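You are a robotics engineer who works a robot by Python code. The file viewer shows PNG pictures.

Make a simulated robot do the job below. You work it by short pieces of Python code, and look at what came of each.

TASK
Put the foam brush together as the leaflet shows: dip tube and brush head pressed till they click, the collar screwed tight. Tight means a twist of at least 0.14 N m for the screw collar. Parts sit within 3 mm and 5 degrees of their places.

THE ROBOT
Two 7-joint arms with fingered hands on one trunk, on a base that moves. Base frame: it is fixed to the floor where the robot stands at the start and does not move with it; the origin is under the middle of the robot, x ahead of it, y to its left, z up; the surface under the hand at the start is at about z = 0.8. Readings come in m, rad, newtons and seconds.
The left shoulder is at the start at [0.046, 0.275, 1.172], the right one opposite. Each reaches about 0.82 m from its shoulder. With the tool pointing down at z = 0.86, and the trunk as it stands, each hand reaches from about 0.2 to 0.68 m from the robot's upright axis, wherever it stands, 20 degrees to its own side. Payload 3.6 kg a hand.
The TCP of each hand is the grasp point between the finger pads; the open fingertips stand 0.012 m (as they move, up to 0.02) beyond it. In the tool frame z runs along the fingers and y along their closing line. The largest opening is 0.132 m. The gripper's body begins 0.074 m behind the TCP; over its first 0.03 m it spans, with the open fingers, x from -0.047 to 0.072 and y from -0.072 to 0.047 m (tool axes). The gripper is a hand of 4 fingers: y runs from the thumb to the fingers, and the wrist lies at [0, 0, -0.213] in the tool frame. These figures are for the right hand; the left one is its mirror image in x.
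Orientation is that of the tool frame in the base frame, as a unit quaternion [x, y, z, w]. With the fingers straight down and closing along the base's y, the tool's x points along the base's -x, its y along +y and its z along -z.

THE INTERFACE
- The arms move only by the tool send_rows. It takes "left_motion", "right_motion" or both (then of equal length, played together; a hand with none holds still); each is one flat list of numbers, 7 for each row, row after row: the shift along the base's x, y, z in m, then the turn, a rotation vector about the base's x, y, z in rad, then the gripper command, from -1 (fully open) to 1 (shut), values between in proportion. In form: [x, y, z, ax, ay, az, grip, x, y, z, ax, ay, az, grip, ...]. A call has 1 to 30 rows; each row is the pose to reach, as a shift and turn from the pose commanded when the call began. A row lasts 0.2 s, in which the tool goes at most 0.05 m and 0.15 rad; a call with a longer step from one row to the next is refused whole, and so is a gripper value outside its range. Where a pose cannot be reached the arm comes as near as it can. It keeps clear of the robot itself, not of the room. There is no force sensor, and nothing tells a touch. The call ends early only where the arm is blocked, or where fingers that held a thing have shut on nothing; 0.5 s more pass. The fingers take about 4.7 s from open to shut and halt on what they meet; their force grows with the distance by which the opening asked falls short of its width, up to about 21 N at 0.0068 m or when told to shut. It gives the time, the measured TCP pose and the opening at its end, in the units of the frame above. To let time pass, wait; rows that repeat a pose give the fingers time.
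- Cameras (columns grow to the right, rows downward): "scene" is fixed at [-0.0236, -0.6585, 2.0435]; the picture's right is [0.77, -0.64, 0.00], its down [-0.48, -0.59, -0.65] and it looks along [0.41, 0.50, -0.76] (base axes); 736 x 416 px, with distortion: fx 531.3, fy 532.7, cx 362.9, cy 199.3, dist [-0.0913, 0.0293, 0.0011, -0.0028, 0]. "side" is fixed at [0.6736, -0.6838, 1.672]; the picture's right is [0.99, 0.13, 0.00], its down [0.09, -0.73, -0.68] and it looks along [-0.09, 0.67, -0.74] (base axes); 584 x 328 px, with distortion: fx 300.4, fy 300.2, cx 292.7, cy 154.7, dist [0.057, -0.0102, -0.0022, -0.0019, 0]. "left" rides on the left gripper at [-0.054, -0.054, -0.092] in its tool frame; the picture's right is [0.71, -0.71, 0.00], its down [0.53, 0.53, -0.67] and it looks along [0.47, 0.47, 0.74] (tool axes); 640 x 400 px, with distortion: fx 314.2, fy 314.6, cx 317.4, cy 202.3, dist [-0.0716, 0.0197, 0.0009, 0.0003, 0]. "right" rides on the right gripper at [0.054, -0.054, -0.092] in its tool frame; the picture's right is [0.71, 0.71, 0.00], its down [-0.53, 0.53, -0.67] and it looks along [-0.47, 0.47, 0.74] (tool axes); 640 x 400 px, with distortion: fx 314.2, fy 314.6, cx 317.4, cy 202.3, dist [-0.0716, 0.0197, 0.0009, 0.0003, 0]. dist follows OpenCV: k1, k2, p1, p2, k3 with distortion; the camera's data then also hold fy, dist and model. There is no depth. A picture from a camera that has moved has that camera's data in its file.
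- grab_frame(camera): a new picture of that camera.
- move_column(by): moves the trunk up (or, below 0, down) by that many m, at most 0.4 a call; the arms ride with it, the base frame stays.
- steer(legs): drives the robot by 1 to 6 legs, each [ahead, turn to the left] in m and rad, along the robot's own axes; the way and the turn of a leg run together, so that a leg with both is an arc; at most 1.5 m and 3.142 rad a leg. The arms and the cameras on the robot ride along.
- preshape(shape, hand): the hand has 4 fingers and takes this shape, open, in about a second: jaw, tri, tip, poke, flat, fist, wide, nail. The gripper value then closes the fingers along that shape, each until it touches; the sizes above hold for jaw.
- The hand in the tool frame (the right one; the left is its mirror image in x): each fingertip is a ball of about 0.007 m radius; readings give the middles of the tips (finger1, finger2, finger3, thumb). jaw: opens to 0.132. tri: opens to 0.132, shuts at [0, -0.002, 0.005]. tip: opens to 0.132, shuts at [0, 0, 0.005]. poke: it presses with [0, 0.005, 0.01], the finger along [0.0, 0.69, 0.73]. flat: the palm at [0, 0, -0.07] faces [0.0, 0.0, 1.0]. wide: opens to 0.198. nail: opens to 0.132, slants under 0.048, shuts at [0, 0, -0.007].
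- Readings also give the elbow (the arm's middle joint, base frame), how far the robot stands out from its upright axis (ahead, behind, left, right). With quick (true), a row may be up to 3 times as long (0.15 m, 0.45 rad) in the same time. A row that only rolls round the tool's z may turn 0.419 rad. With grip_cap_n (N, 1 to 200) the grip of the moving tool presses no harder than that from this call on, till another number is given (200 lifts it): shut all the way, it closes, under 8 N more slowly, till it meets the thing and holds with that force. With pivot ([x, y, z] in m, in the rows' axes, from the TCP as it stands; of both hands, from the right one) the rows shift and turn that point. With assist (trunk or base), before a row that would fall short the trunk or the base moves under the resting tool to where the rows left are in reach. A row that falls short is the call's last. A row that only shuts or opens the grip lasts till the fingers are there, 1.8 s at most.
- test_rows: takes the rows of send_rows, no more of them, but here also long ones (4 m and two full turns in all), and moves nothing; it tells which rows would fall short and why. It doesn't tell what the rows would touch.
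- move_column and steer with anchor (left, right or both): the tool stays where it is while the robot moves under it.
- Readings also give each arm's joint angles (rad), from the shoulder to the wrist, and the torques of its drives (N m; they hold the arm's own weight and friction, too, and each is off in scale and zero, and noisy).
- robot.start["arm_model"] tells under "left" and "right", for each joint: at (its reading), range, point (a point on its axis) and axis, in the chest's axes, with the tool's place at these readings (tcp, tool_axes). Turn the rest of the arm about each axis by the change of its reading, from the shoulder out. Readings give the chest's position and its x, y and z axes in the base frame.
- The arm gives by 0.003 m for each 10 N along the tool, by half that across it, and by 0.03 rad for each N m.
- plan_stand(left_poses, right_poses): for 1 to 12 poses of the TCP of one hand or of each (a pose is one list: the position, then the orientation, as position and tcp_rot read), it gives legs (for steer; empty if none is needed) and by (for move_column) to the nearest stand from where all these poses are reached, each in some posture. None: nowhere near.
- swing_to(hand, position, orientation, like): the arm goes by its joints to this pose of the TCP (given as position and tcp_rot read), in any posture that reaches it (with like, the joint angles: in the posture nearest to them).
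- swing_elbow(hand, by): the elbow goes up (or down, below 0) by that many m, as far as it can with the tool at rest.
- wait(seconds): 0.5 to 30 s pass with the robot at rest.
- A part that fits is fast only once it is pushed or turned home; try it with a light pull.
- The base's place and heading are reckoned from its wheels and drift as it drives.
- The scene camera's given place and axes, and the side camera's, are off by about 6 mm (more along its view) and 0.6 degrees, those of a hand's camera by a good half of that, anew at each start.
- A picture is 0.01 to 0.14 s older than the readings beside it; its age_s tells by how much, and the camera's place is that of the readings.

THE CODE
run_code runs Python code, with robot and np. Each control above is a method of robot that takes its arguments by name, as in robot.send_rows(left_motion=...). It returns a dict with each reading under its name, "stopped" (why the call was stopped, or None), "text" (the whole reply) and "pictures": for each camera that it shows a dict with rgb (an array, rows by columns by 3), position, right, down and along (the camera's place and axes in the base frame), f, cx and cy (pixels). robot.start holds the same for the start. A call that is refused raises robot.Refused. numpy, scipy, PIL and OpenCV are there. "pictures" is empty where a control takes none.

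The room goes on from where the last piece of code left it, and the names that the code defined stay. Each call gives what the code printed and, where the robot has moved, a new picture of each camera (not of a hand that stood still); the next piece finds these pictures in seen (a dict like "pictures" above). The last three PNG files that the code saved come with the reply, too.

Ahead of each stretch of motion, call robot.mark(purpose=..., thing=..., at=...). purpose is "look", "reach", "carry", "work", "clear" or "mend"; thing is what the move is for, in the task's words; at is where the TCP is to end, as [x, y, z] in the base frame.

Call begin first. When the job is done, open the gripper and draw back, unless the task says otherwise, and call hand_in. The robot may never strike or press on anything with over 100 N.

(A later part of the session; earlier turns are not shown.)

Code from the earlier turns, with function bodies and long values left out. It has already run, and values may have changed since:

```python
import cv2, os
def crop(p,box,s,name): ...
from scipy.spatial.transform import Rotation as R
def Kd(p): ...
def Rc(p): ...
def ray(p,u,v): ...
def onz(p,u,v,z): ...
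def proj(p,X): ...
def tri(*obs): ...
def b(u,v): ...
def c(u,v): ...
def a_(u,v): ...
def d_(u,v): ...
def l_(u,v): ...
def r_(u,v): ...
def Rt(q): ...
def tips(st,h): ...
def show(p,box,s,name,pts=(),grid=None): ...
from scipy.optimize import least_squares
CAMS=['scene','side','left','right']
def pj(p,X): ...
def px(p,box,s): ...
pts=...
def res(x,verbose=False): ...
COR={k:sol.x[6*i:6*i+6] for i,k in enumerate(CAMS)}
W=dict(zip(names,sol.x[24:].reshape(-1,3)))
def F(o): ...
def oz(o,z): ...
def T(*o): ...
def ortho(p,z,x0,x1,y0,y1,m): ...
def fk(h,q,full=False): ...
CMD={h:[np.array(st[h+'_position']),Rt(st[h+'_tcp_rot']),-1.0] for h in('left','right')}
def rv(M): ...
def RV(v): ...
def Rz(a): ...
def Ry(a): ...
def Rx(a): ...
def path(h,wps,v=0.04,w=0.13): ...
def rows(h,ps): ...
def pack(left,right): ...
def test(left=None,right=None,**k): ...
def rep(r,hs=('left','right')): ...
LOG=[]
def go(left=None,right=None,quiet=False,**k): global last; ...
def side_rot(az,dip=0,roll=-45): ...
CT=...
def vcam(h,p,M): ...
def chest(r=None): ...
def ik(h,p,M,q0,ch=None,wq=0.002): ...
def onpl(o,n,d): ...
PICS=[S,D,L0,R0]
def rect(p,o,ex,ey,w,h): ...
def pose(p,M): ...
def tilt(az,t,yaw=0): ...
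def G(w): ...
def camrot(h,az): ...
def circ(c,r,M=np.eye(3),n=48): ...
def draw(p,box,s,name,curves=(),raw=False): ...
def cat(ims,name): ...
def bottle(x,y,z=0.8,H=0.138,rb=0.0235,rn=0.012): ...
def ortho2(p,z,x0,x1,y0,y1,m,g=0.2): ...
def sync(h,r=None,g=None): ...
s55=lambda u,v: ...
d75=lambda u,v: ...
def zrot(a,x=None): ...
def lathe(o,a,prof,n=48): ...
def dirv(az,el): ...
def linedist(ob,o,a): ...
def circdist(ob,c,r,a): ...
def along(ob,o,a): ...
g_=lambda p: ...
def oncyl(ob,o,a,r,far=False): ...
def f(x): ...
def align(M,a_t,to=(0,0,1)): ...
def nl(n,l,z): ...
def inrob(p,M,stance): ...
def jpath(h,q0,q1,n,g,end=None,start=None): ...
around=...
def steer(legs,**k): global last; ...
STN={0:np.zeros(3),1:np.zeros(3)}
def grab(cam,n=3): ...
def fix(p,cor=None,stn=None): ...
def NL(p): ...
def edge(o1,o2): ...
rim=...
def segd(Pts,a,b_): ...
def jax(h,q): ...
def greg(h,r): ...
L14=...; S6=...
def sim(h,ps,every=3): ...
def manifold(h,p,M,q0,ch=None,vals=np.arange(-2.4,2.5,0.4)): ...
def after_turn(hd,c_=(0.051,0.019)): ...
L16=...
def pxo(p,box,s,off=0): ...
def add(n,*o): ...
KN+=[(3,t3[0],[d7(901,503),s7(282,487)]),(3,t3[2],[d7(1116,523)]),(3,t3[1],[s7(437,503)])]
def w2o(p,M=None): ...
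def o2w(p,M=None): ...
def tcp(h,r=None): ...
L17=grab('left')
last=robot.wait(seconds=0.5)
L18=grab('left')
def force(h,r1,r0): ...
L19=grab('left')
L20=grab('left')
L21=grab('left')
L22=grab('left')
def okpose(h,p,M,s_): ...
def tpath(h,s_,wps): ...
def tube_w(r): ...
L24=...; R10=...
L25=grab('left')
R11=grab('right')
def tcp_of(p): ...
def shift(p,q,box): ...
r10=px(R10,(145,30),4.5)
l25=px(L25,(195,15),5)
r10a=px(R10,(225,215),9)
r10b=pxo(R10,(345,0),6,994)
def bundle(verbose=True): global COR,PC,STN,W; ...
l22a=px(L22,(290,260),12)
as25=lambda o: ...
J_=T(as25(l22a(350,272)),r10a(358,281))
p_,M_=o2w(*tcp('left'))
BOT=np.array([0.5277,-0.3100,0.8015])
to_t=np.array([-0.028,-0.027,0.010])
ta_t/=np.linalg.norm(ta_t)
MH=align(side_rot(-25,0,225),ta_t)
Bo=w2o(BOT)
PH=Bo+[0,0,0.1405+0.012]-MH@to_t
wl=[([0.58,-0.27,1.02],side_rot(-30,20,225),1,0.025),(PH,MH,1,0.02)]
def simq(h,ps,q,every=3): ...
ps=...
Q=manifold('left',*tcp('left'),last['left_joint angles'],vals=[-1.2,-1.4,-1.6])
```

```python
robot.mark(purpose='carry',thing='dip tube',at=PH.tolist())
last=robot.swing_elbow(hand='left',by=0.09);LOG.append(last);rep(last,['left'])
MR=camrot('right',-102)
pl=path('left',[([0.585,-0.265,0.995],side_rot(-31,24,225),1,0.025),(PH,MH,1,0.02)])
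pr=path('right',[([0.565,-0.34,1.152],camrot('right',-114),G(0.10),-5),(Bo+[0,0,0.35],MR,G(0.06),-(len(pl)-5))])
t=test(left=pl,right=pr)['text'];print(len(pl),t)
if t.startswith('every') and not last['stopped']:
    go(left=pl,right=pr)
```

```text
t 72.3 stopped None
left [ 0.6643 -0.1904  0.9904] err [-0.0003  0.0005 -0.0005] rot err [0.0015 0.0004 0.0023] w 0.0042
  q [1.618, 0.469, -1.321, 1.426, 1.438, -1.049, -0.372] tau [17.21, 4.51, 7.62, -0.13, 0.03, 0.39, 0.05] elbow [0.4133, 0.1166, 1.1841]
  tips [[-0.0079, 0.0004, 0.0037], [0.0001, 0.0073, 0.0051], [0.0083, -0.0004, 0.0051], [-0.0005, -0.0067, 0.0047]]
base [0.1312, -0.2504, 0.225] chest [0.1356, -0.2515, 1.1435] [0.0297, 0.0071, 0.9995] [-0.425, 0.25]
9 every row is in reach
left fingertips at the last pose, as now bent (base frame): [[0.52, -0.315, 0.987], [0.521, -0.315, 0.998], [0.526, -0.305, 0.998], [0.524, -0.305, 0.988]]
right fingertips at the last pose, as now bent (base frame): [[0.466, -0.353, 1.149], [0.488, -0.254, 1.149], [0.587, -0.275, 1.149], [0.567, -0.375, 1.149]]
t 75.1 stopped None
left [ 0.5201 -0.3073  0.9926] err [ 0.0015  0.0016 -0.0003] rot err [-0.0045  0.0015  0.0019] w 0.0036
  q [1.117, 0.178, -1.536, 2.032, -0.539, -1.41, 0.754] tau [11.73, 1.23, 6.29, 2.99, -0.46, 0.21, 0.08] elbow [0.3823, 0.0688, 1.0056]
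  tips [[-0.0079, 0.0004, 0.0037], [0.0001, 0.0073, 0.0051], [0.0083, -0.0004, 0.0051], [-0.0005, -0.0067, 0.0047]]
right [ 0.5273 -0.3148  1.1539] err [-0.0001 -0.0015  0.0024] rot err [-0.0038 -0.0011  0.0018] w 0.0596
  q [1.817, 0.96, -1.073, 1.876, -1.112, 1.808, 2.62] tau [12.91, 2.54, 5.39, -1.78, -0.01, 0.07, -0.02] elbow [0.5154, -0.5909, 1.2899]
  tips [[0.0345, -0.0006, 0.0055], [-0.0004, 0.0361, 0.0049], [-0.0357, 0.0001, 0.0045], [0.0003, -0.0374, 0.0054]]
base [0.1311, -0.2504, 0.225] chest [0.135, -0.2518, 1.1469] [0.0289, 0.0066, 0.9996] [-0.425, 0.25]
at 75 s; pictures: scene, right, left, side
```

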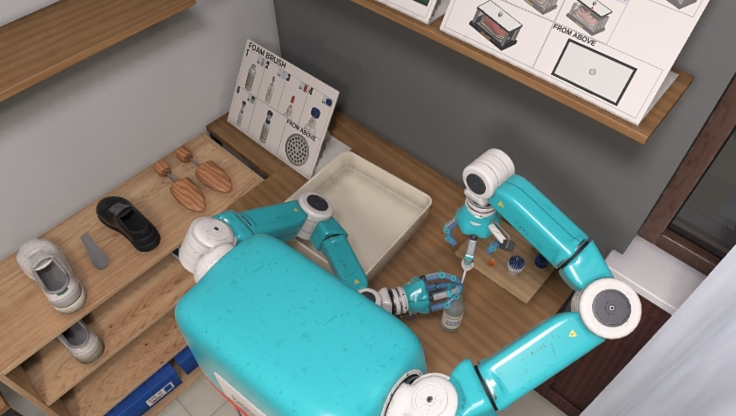

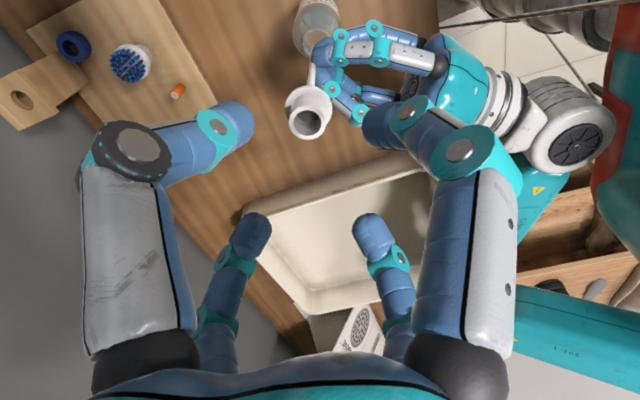

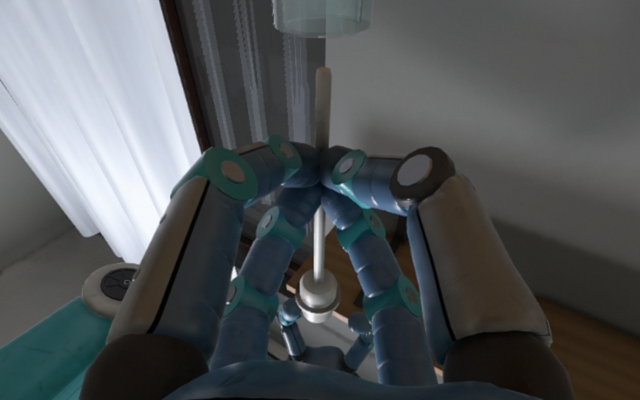

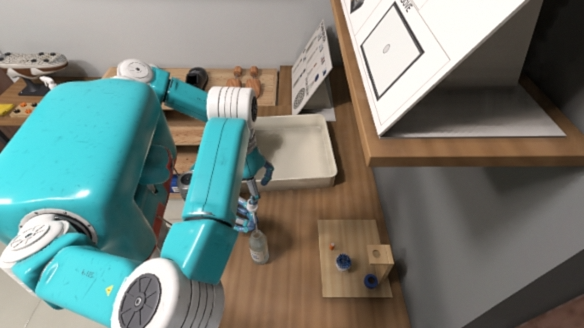

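```python
L26=grab('left');R12=grab('right')
def gam(p,g=0.6):
    q=dict(p);q['rgb']=(255*(p['rgb']/255.)**g).astype(np.uint8);return q
TP=[(0,.0022),(0.114,.0095),(0.125,.0135),(0.1435,.0096)]
Tm=lathe(*tube_w(last),TP);NK=[circ(BOT+[0,0,0.1405],0.014)]
cat([draw(gam(L26),(260,0,385,100),5,None,Tm+NK),draw(gam(L26),(270,260,385,360),5,None,Tm+[o2w(tips(last,'right'))])],'a.png')
draw(R12,(270,0,370,150),7,'b.png',Tm+NK);
```

```text
at 75 s; pictures: a.png, b.png
```

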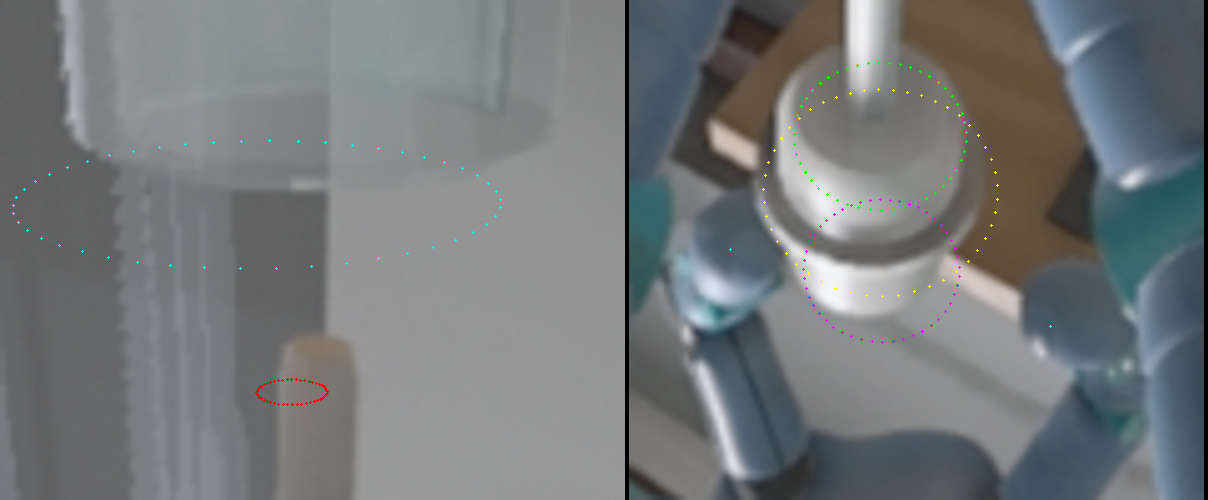

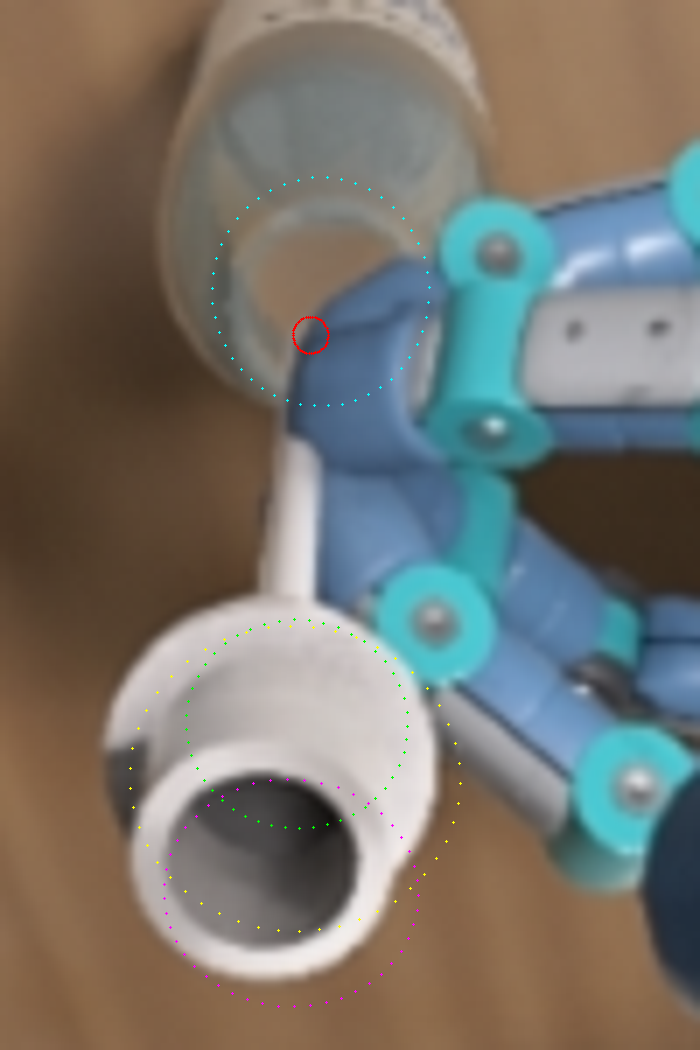

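```python
l26a=px(L26,(260,0),5);l26b=pxo(L26,(270,260),5,629);r12=px(R12,(270,0),7)
N=T(l26a(310,140),r12(335,312));Fl=T(l26b(868,165),r12(270,756));Sp=T(l26b(868,247),r12(262,859))
print('neck',w2o(N[0]),N[1]);print('flange',w2o(Fl[0]),Fl[1]);print('spigot',w2o(Sp[0]),Sp[1])
def dep(p,X): q=fix(p);return (X-q['position'])@q['along']
print('r neck',243/5*dep(L26,N[0])/314.2/0.98,'flange',166.5/7*dep(R12,Fl[0])/314.2,114/5*dep(L26,Fl[0])/314.2,'spigot',130/7*dep(R12,Sp[0])/314.2,95/7*dep(R12,Sp[0])/314.2)
Mid=T((L26,320,222),r12(296,445));print('tube above fingers',w2o(Mid[0]),Mid[1])
tip=onpl(l26a(319,349),dirv(-25,0),dirv(-25,0)@(Mid[0]+(Mid[0]-Sp[0])*0.6));print('tip',w2o(tip))
print(tcp_of(L26)[0],tcp('left')[0],CMD['left'][0]);print(tcp_of(R12)[0],tcp('right')[0],CMD['right'][0])
print('right tips seen',T(l26b(742,248),(R12,380,127))[0],T(l26b(1070,312),(R12,371,236))[0],o2w(tips(last,'right')))
```

```text
neck [ 0.5262 -0.3097  0.9384] [0.0002, 0.0002]
flange [ 0.5306 -0.3136  1.0777] [0.0001, 0.0001]
spigot [ 0.5306 -0.3138  1.0961] [0.0003, 0.0003]
r neck 0.01334378900304005 flange 0.013497209793694441 0.013158480412958107 spigot 0.009721622566217813 0.007104262644543785
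tube above fingers [ 0.5288 -0.3146  1.0163] [0.0037, 0.0037]
tip [ 0.5299 -0.3104  0.9511]
[ 0.5186 -0.3074  0.9908] [ 0.5201 -0.3073  0.9926] [ 0.5186 -0.3089  0.9929]
[ 0.5269 -0.3145  1.1531] [ 0.5273 -0.3148  1.1539] [ 0.5274 -0.3133  1.1515]
right tips seen [ 0.4997 -0.3015  1.0696] [ 0.5265 -0.2778  1.1318] [[ 0.4991 -0.3309  1.1484]
 [ 0.5082 -0.2811  1.1489]
 [ 0.5574 -0.2918  1.1494]
 [ 0.5479 -0.343   1.1486]]
at 75 s; pictures: none, as the robot has not moved
```

```python
NO=w2o(N[0]);sp,tp_=w2o(Sp[0]),w2o(tip);a=(sp-tp_)/np.linalg.norm(sp-tp_)
Q=align(np.eye(3),a);pm=(tcp_of(L26)[0]+tcp('left')[0])/2
pl_new=NO+[0,0,-0.012]+Q@(pm-tp_)+(CMD['left'][0]-pm);print(pl_new)
STN[5]=np.zeros(3)
PR=np.array([NO[0],NO[1]+0.001,1.0645])
robot.mark(purpose='reach',thing='dip tube',at=PR.tolist())
pl=path('left',[(pl_new+[0,0,0.016],Q@CMD['left'][1],1,-2),(pl_new,None,1,-2)])
pr=path('right',[(PR+[0,0,0.03],MR,G(0.046),-4),(PR,MR,None,-3)])
t=test(left=pl,right=pr)['text'];print(t)
if t.startswith('every'): go(left=pl,right=pr)
```

```text
[ 0.5147 -0.3072  0.9681]
every row is in reach
left fingertips at the last pose, as now bent (base frame): [[0.516, -0.313, 0.962], [0.517, -0.313, 0.973], [0.522, -0.303, 0.973], [0.521, -0.304, 0.963]]
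right fingertips at the last pose, as now bent (base frame): [[0.496, -0.328, 1.062], [0.506, -0.279, 1.062], [0.556, -0.29, 1.062], [0.546, -0.34, 1.062]]
t 77.0 stopped None
left [ 0.5152 -0.3058  0.9678] err [ 0.0005  0.0014 -0.0003] rot err [0.0035 0.001  0.0037] w 0.0036
  q [1.065, 0.175, -1.587, 1.99, -0.623, -1.388, 0.805] tau [10.51, 0.34, 5.91, 3.21, -0.53, -0.01, 0.06] elbow [0.3676, 0.0681, 0.9881]
  tips [[-0.0079, 0.0004, 0.0037], [0.0001, 0.0073, 0.0051], [0.0083, -0.0004, 0.0051], [-0.0005, -0.0067, 0.0047]]
right [ 0.5261 -0.3107  1.0671] err [-0.0001 -0.002   0.0026] rot err [-0.0038 -0.0011  0.0018] w 0.046
  q [1.721, 0.963, -1.216, 2.018, -1.244, 1.618, 2.656] tau [12.82, 2.62, 5.68, -0.98, -0.04, 0.0, -0.05] elbow [0.5236, -0.5946, 1.2613]
  tips [[0.0301, 0.0001, 0.0048], [0.0, 0.0285, 0.0047], [-0.0285, 0.0, 0.005], [0.0, -0.0294, 0.0051]]
base [0.1311, -0.2505, 0.227] chest [0.135, -0.2518, 1.1467] [0.0288, 0.0067, 0.9996] [-0.425, 0.25]
at 77 s; pictures: scene, right, left, side
```

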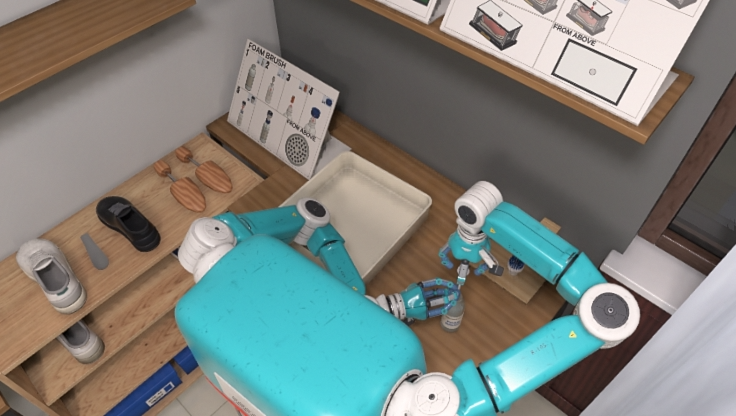

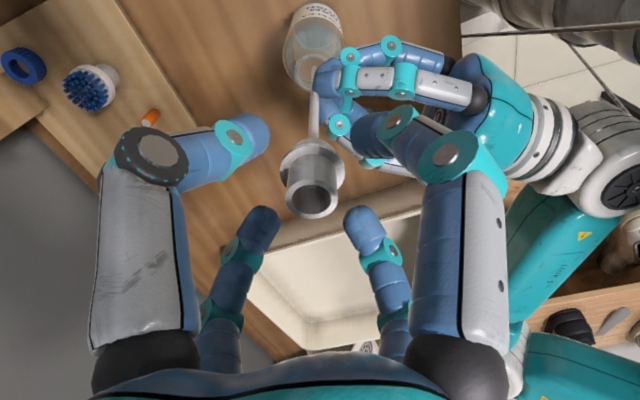

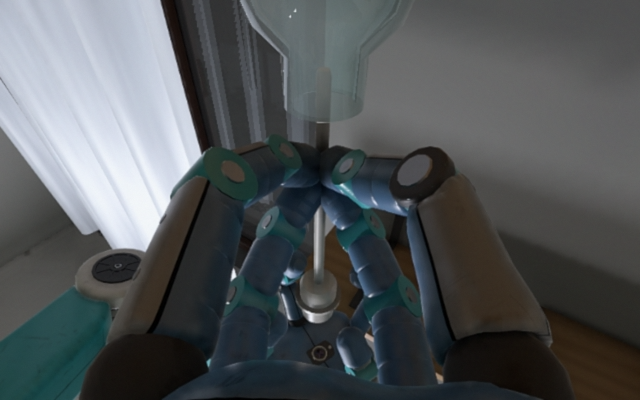

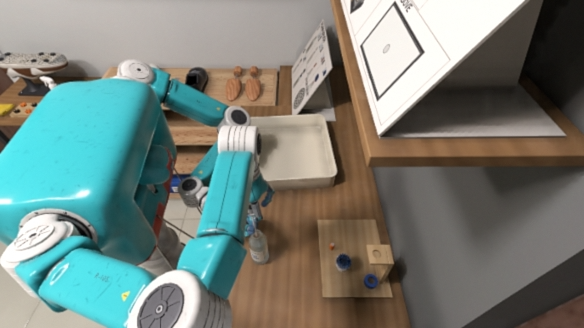

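```python
L27=grab('left');R13=grab('right')
def toolpts(p,X):
    a,M=tcp_of(p);return a+np.array(X)@M.T
ax_=[toolpts(R13,circ([0,0,z],r_)) for z,r_ in((-0.0055,0.0097),(0.0125,0.0134))]
cat([draw(R13,(230,80,410,260),4.5,None,ax_+[toolpts(R13,last['right_fingertips'])]),show(gam(L27),(250,0,390,380),2.4,None),show(gam(L27),(275,250,365,370),4,None)],'a.png')
```

```text
at 77 s; pictures: a.png
```

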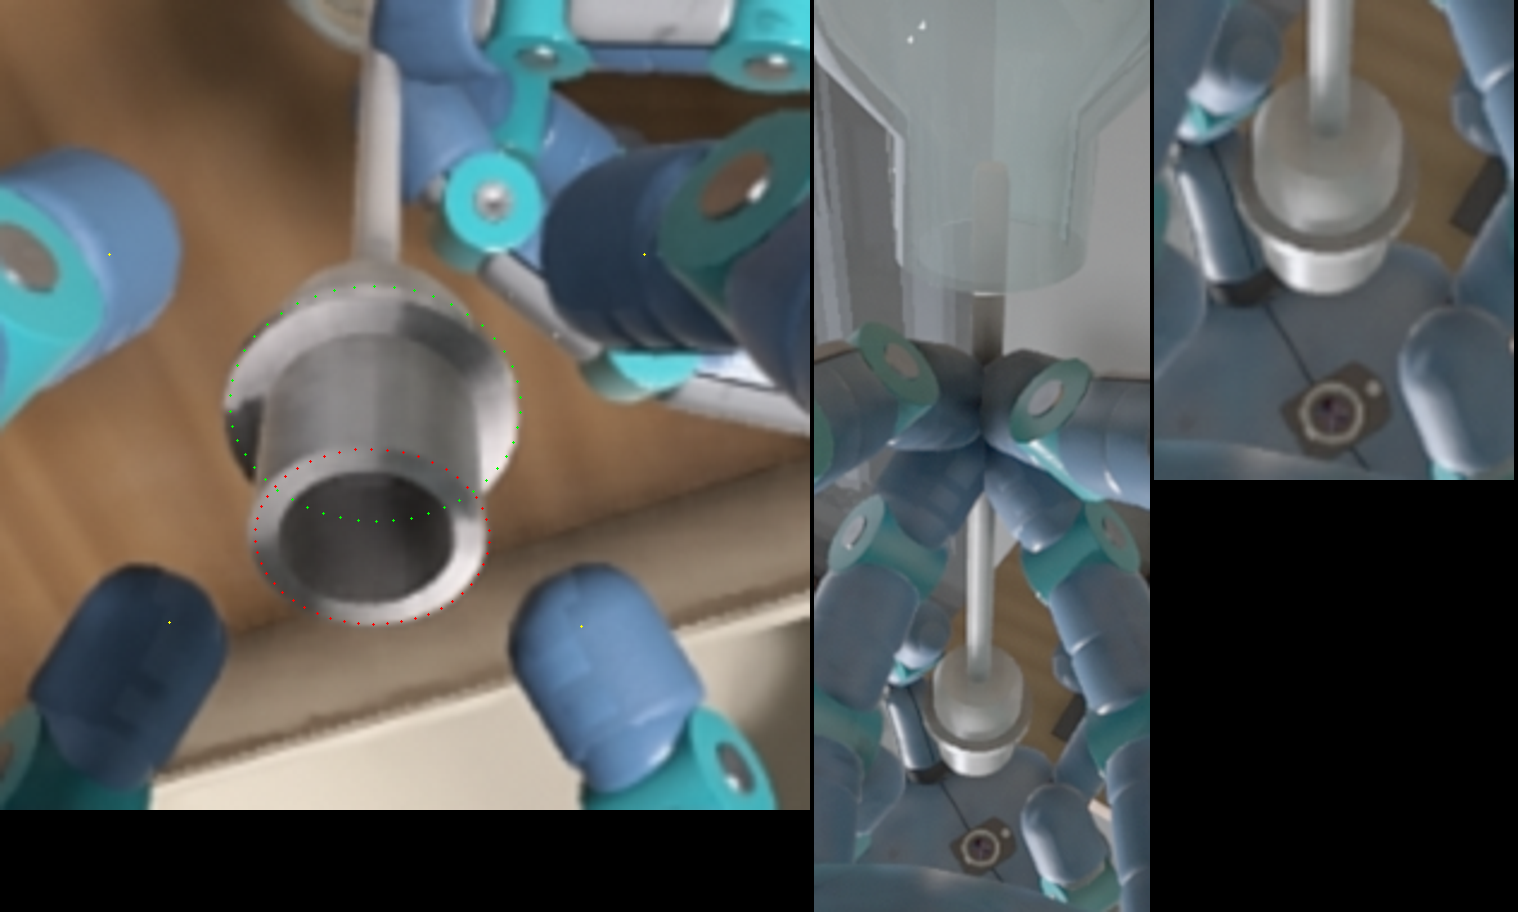

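```python
go(right=path('right',[(None,None,1,-1),(None,None,1,-2)]),grip_cap_n=6)
R14=grab('right');L28=grab('left')
cat([show(R13,(230,80,410,260),3.5,None),show(R14,(230,80,410,260),3.5,None),show(gam(L28),(260,0,380,380),2,None)],'a.png')
```

```text
t 79.2 stopped None
right [ 0.5254 -0.3094  1.0677] err [-0.0008 -0.0007  0.0032] rot err [-0.0044  0.0008  0.0018] w 0.0135
  q [1.723, 0.963, -1.215, 2.014, -1.241, 1.62, 2.655] tau [12.03, 2.14, 5.17, -1.28, -0.24, -0.09, -0.07] elbow [0.5236, -0.5946, 1.2613]
  tips [[0.0146, 0.0, 0.006], [0.0002, 0.0147, 0.0062], [-0.0146, -0.0001, 0.0046], [0.0001, -0.013, 0.0051]]
base [0.1311, -0.2505, 0.227] chest [0.135, -0.2518, 1.1467] [0.0289, 0.0066, 0.9996] [-0.425, 0.25]
at 79 s; pictures: scene, right, side, a.png
```

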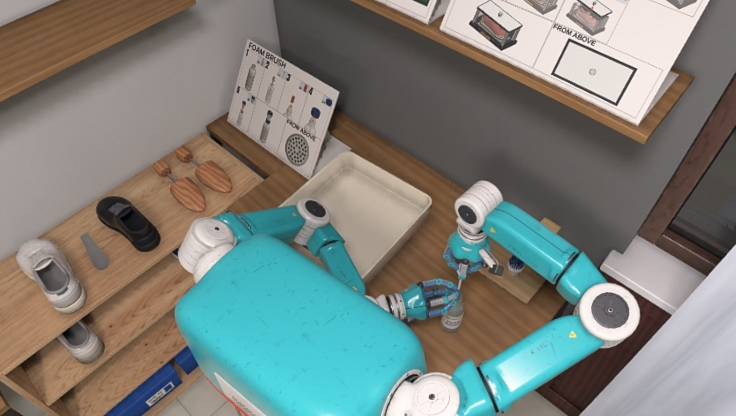

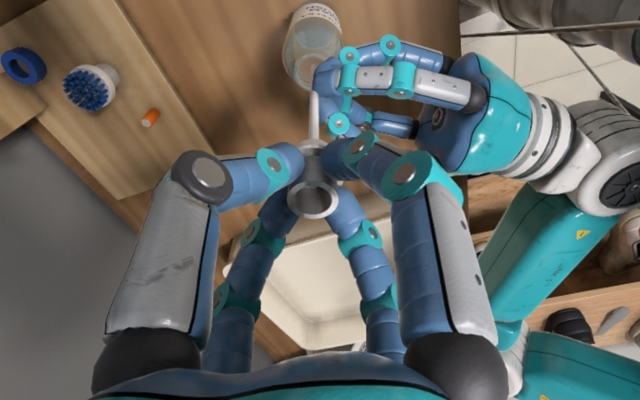

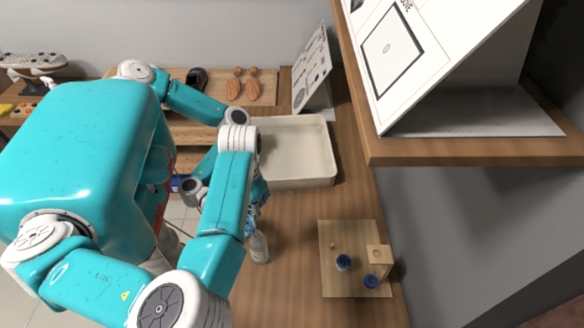

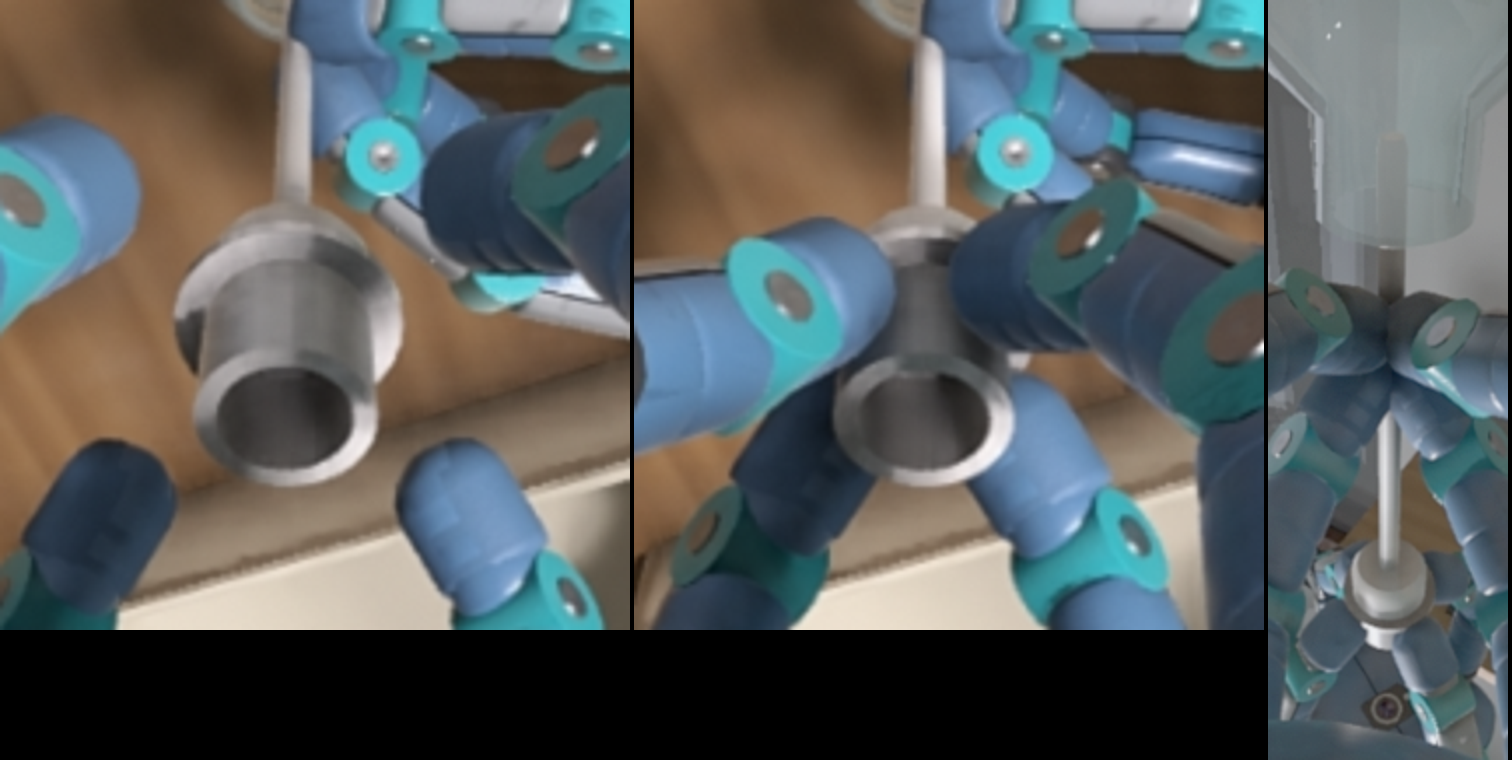

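```python
p0,M0=CMD['left'][0].copy(),CMD['left'][1].copy();zf=dirv(-25,0)
MG=side_rot(-25,5,135);PG=np.array([NO[0],NO[1],0.8015+0.058])+0.005*zf+[-0.0005,-0.0012,0]
w1=[(None,None,G(0.022),-1),(p0-0.022*zf,None,G(0.026),-2)]
w2=[(None,RV(M0[:,2]*np.radians(90))@M0,G(0.048),-4),(p0-0.02*zf-[0,0,0.01],MG,G(0.076),-5),(np.r_[PG[:2],0.905]-0.02*zf,MG,G(0.092),-4)]
print(np.degrees(np.linalg.norm(rv(w2[0][1]@MG.T))))
ps=path('left',w1+w2+[(PG,MG,None,-3)]);t=test(left=ps)['text'];print(t);simq('left',ps,np.array(last['left_joint angles']))
if t.startswith('every'):
    robot.mark(purpose='reach',thing='bottle',at=PG.tolist())
    go(left=path('left',w1));R15=grab('right');L29=grab('left');print(last['right_width'],last['right_fingertips'])
    cat([show(R14,(250,0,380,240),3.5,None),show(R15,(250,0,380,240),3.5,None),show(gam(L29),(240,0,400,380),2.2,None)],'a.png')
```

```text
5.5739224835039
every row is in reach
left fingertips at the last pose, as now bent (base frame): [[0.537, -0.309, 0.853], [0.532, -0.318, 0.854], [0.533, -0.319, 0.864], [0.536, -0.309, 0.864]]
[ 1.07  0.18 -1.59  1.98 -0.63 -1.38  0.81] 0.0 elbow [0.369 0.068 0.987] to rim 0.121 0.102
[ 1.17  0.18 -1.7   2.05 -0.6  -1.52  0.51] 0.0 elbow [0.385 0.065 1.014] to rim 0.15 0.116
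[ 1.56  0.08 -1.93  2.05 -0.36 -1.72 -0.27] 0.0 elbow [0.42  0.01  1.116] to rim 0.255 0.152
[ 1.56  0.09 -1.91  2.06 -0.3  -1.69 -0.28] 0.0 elbow [0.421 0.012 1.118] to rim 0.257 0.157
[ 1.54  0.08 -1.92  2.02 -0.28 -1.65 -0.28] 0.0 elbow [0.42  0.012 1.112] to rim 0.251 0.149
[ 1.48  0.04 -1.99  1.89 -0.34 -1.59 -0.22] 0.0 elbow [0.414 0.005 1.087] to rim 0.226 0.119
[ 1.4  -0.02 -2.05  1.69 -0.39 -1.5  -0.16] 0.0 elbow [ 0.404 -0.007  1.059] to rim 0.196 0.09
t 81.1 stopped None
left [ 0.4964 -0.297   0.9681] err [0.0017 0.0009 0.    ] rot err [0.0035 0.001  0.0037] w 0.0254
  q [1.038, 0.195, -1.609, 2.061, -0.653, -1.435, 0.778] tau [10.11, 0.22, 5.75, 3.04, -0.49, 0.15, 0.1] elbow [0.3624, 0.0745, 0.9835]
  tips [[-0.0187, 0.0002, 0.0051], [0.0014, 0.0198, 0.0044], [0.0204, 0.0001, 0.0062], [0.0001, -0.0199, 0.005]]
base [0.1311, -0.2505, 0.227] chest [0.135, -0.2518, 1.1467] [0.0289, 0.0066, 0.9996] [-0.425, 0.25]
0.0135 [[0.0146, 0.0, 0.006], [0.0002, 0.0147, 0.0062], [-0.0146, -0.0001, 0.0046], [0.0001, -0.013, 0.0051]]
at 81 s; pictures: scene, left, side, a.png
```

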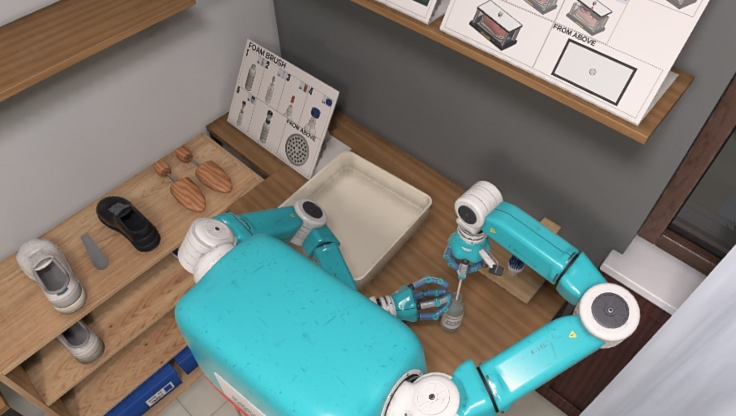

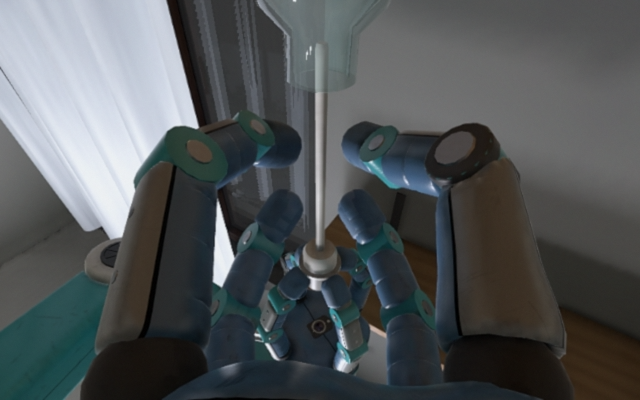

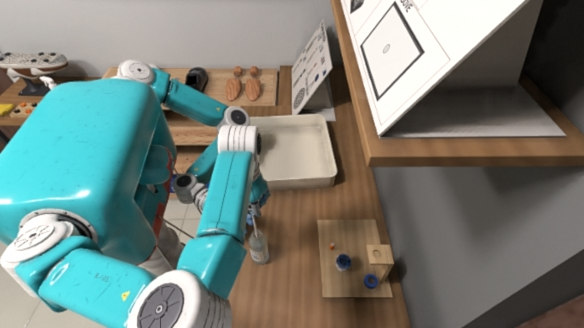

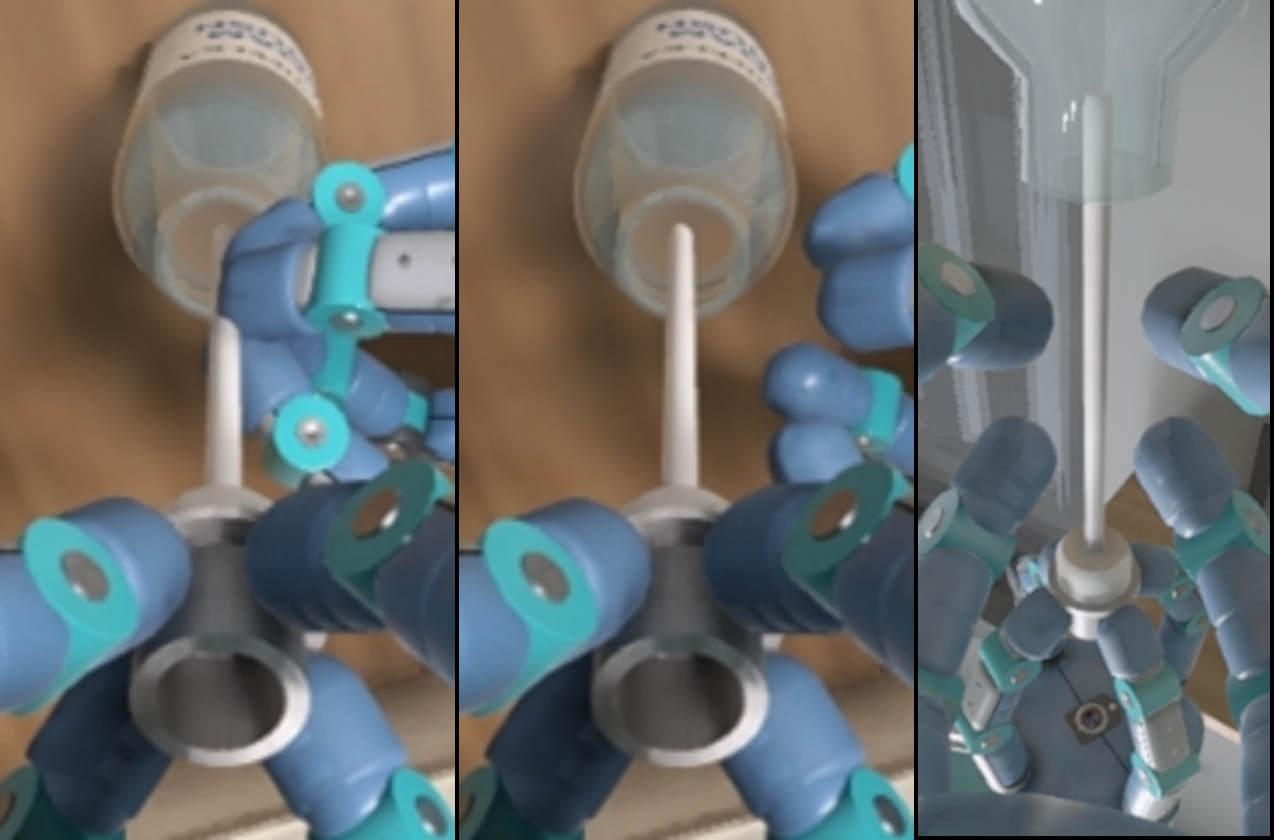

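```python
w2=[(None,RV(M0[:,2]*np.radians(90))@M0,G(0.048),-4),(p0-0.022*zf-[0,0,0.018],MG,G(0.076),-5),(np.r_[PG[:2],0.903]-0.022*zf,MG,G(0.094),-4)]
pl=path('left',w2);pr0=CMD['right'][0].copy()
pr=path('right',[(pr0-[0,0,0.025],None,1,-9),(pr0-[0,0,0.072],None,1,-4),(pr0-[0,0,0.094],None,1,-2)])
t=test(left=pl,right=pr)['text'];print(t)
if t.startswith('every'):
    robot.mark(purpose='carry',thing='dip tube',at=(pr0-[0,0,0.115]).tolist())
    go(left=pl,right=pr)
```

```text
every row is in reach
left fingertips at the last pose, as now bent (base frame): [[0.52, -0.292, 0.889], [0.508, -0.317, 0.888], [0.511, -0.319, 0.916], [0.522, -0.293, 0.916]]
right fingertips at the last pose, as now bent (base frame): [[0.513, -0.318, 0.967], [0.517, -0.297, 0.967], [0.537, -0.302, 0.968], [0.533, -0.32, 0.968]]
t 84.5 stopped None
left [ 0.5109 -0.3029  0.903 ] err [0.0006 0.0008 0.    ] rot err [ 0.0027 -0.0023  0.0014] w 0.0925
  q [1.461, 0.045, -1.99, 1.892, -0.354, -1.593, -0.237] tau [12.16, 2.77, 5.73, 1.73, -0.39, -0.34, 0.06] elbow [0.4166, 0.0076, 1.0835]
  tips [[-0.053, -0.0001, 0.0055], [-0.0002, 0.0532, 0.0063], [0.0522, -0.0006, 0.0056], [0.0008, -0.0536, 0.0061]]
right [ 0.5243 -0.3087  0.9729] err [-0.0019 -0.      0.0024] rot err [-0.0038 -0.0011  0.0018] w 0.0128
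  q [1.56, 0.918, -1.326, 2.087, -1.461, 1.484, 2.704] tau [13.27, 3.06, 5.85, -0.46, -0.02, 0.02, -0.1] elbow [0.5346, -0.5978, 1.2119]
  tips [[0.0151, -0.0003, 0.0044], [0.0002, 0.0147, 0.0062], [-0.0146, -0.0001, 0.0046], [0.0001, -0.013, 0.0051]]
base [0.1311, -0.2505, 0.227] chest [0.1349, -0.2518, 1.147] [0.0287, 0.0066, 0.9996] [-0.425, 0.25]
at 84 s; pictures: scene, right, left, side
```

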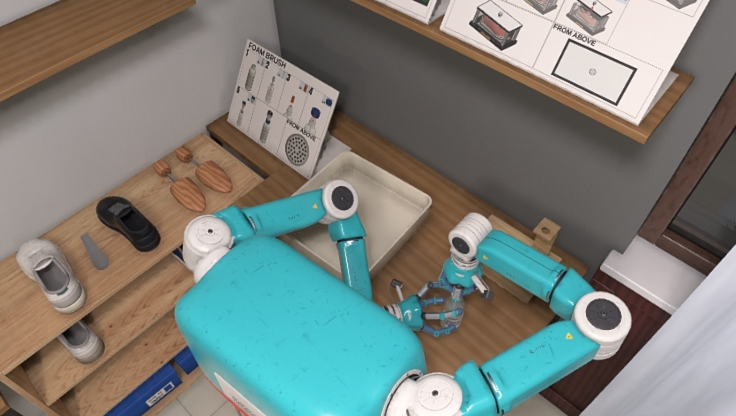

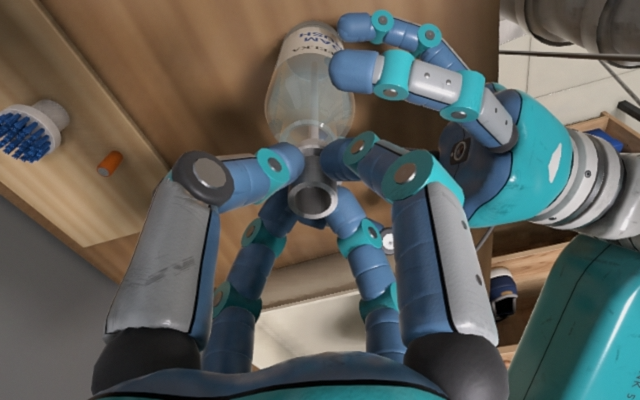

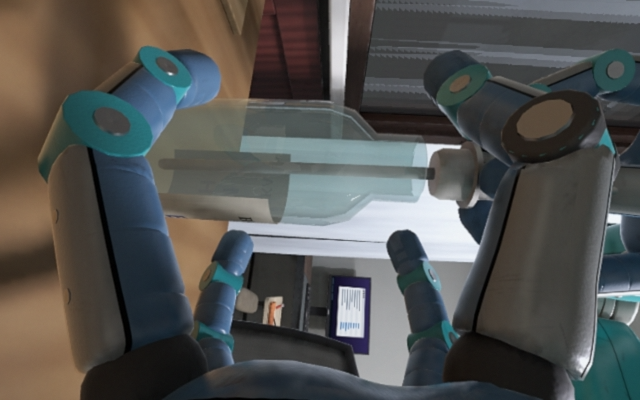

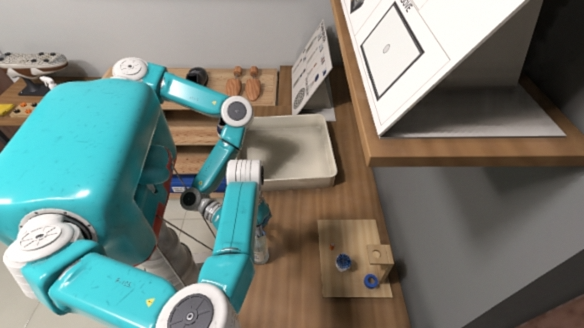

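```python
L30=grab('left');R16=grab('right')
cat([show(gam(L30,.75),(300,70,500,240),5,None),show(R16,(255,60,375,235),4.5,None)],'a.png')
```

```text
at 84 s; pictures: a.png
```

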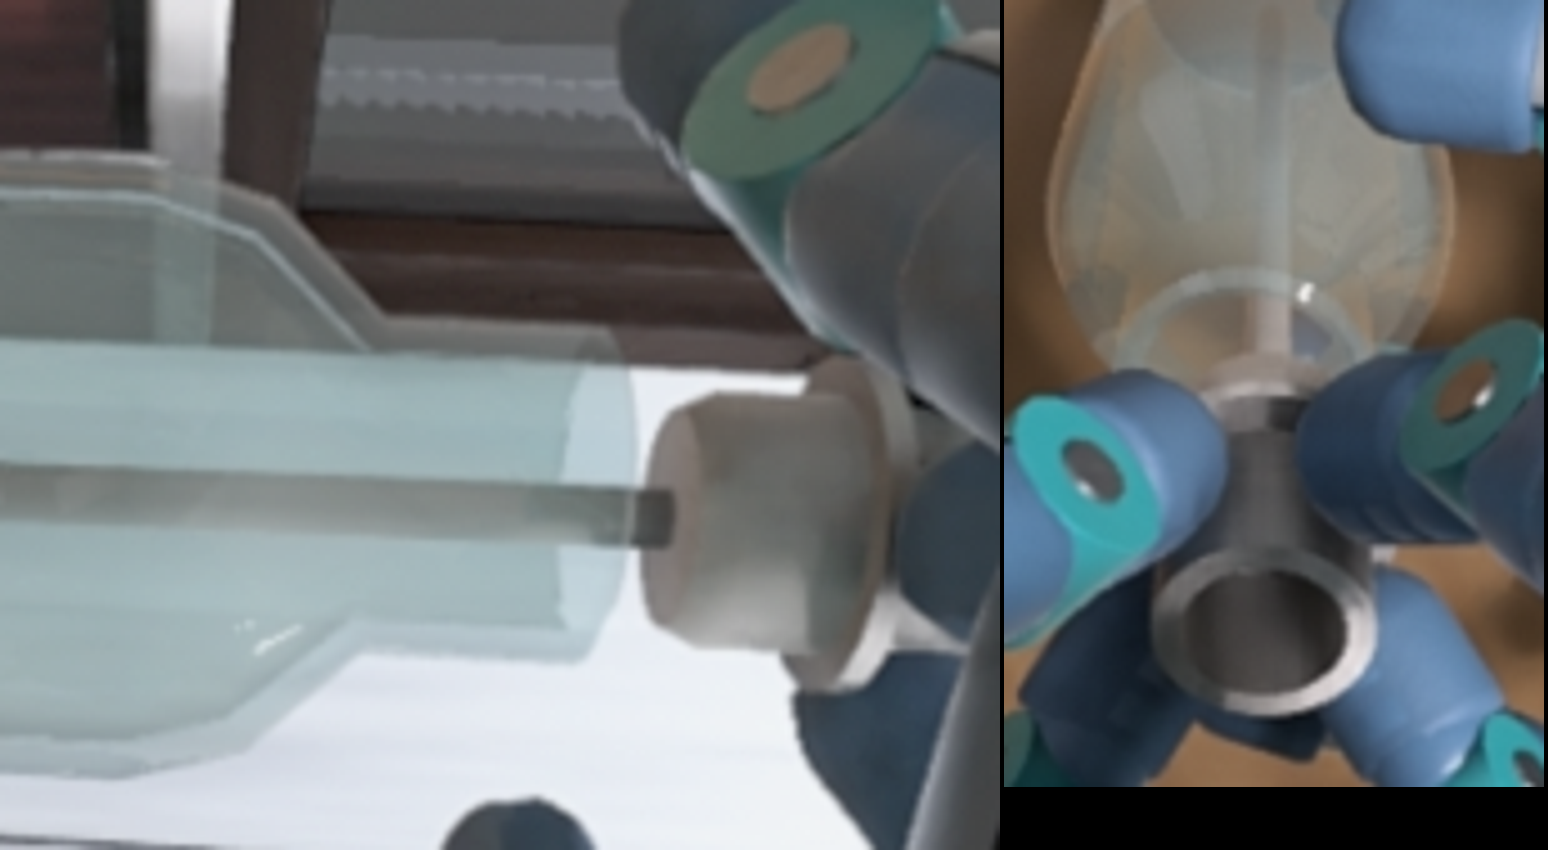

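```python
l30=px(L30,(300,70),5);r16=pxo(R16,(255,60),4.5,1004)
print('neck',T(l30(596,494.5),r16(1250,390)))
def f(x): 
    o=np.array([x[0],x[1],0.85]);return [(linedist(ob,o,np.array([0,0,1.]))-rr)*1e3 for ob,rr in((l30(60,152),.0249),(l30(60,777),.0249),(r16(1045,195),.0249),(r16(1456,215),.0249))]
s=least_squares(f,NO[:2],x_scale=.01);print(s.x,s.fun)
print(tcp_of(L30)[0],tcp('left')[0],CMD['left'][0]);print(tcp_of(R16)[0],tcp('right')[0],CMD['right'][0])
p_,M_=tcp_of(L30);print('bottle in left tool: lateral, depth',(np.r_[s.x,0]-p_)@dirv(65,0),(np.r_[s.x,0]-p_)@zf)
print('left palm seen at',pj(fix(R16),p_-0.07*M_[:,2]),pj(fix(R16),toolpts(L30,last['left_fingertips'])))
show(R16,(250,0,520,240),4.5,'a.png');
```

```text
neck (array([ 0.5267, -0.3104,  0.9406]), [0.002, 0.002])
[ 0.527  -0.3088] [ 0.0756 -0.4941  0.2917  0.7692]
[ 0.5113 -0.301   0.9023] [ 0.5109 -0.3029  0.903 ] [ 0.5103 -0.3037  0.903 ]
[ 0.5237 -0.3103  0.9703] [ 0.5243 -0.3087  0.9729] [ 0.5262 -0.3087  0.9705]
bottle in left tool: lateral, depth -0.00038593615990844296 0.017500931920780262
left palm seen at [[453.0394 152.8896]] [[319.0766 142.5553]
 [347.8789  34.0884]
 [347.319   80.1896]
 [306.8989 212.3927]]
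at 84 s; pictures: a.png
```

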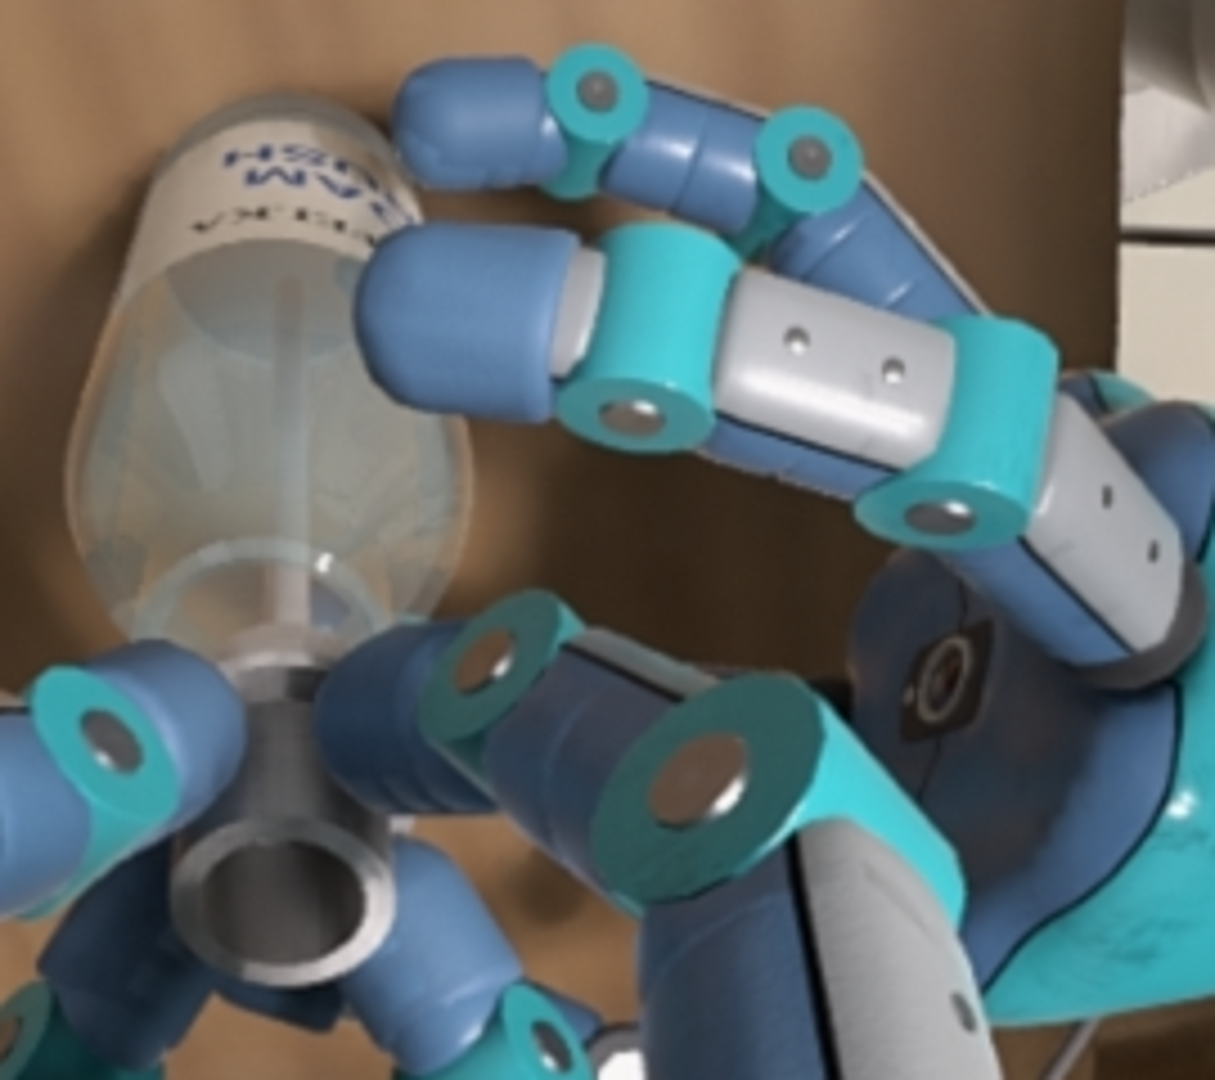

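```python
r0=last;p1=CMD['right'][0]+[0.0020,-0.0003,0]
robot.mark(purpose='work',thing='dip tube',at=(p1-[0,0,0.02]).tolist())
go(right=path('right',[(p1-[0,0,0.003],None,1,-2),(p1-[0,0,0.021],None,1,-6)]));force('right',last,r0)
L31=grab('left');R17=grab('right')
cat([show(gam(L31,.75),(300,70,500,240),5,None),show(R17,(255,60,375,235),4.5,None)],'a.png')
```

```text
t 86.6 stopped None
right [ 0.5279 -0.309   0.9549] err [-0.0003 -0.      0.0054] rot err [-0.0013 -0.0025  0.0043] w 0.0132
  q [1.527, 0.908, -1.351, 2.082, -1.508, 1.461, 2.7] tau [11.68, 2.82, 4.34, 0.03, -0.17, -0.17, -0.05] elbow [0.5346, -0.5974, 1.1996]
  tips [[0.0151, -0.0003, 0.0044], [0.0006, 0.0142, 0.0047], [-0.0146, -0.0001, 0.0046], [-0.0004, -0.0128, 0.0063]]
base [0.1311, -0.2505, 0.227] chest [0.1346, -0.2519, 1.1471] [0.0284, 0.0065, 0.9996] [-0.425, 0.25]
dtau [-1.66 -0.29 -1.53  0.24 -0.15 -0.19  0.05] force on tool [-0.4 -0.7  5.6] Fz only 5.0
at 87 s; pictures: scene, right, side, a.png
```

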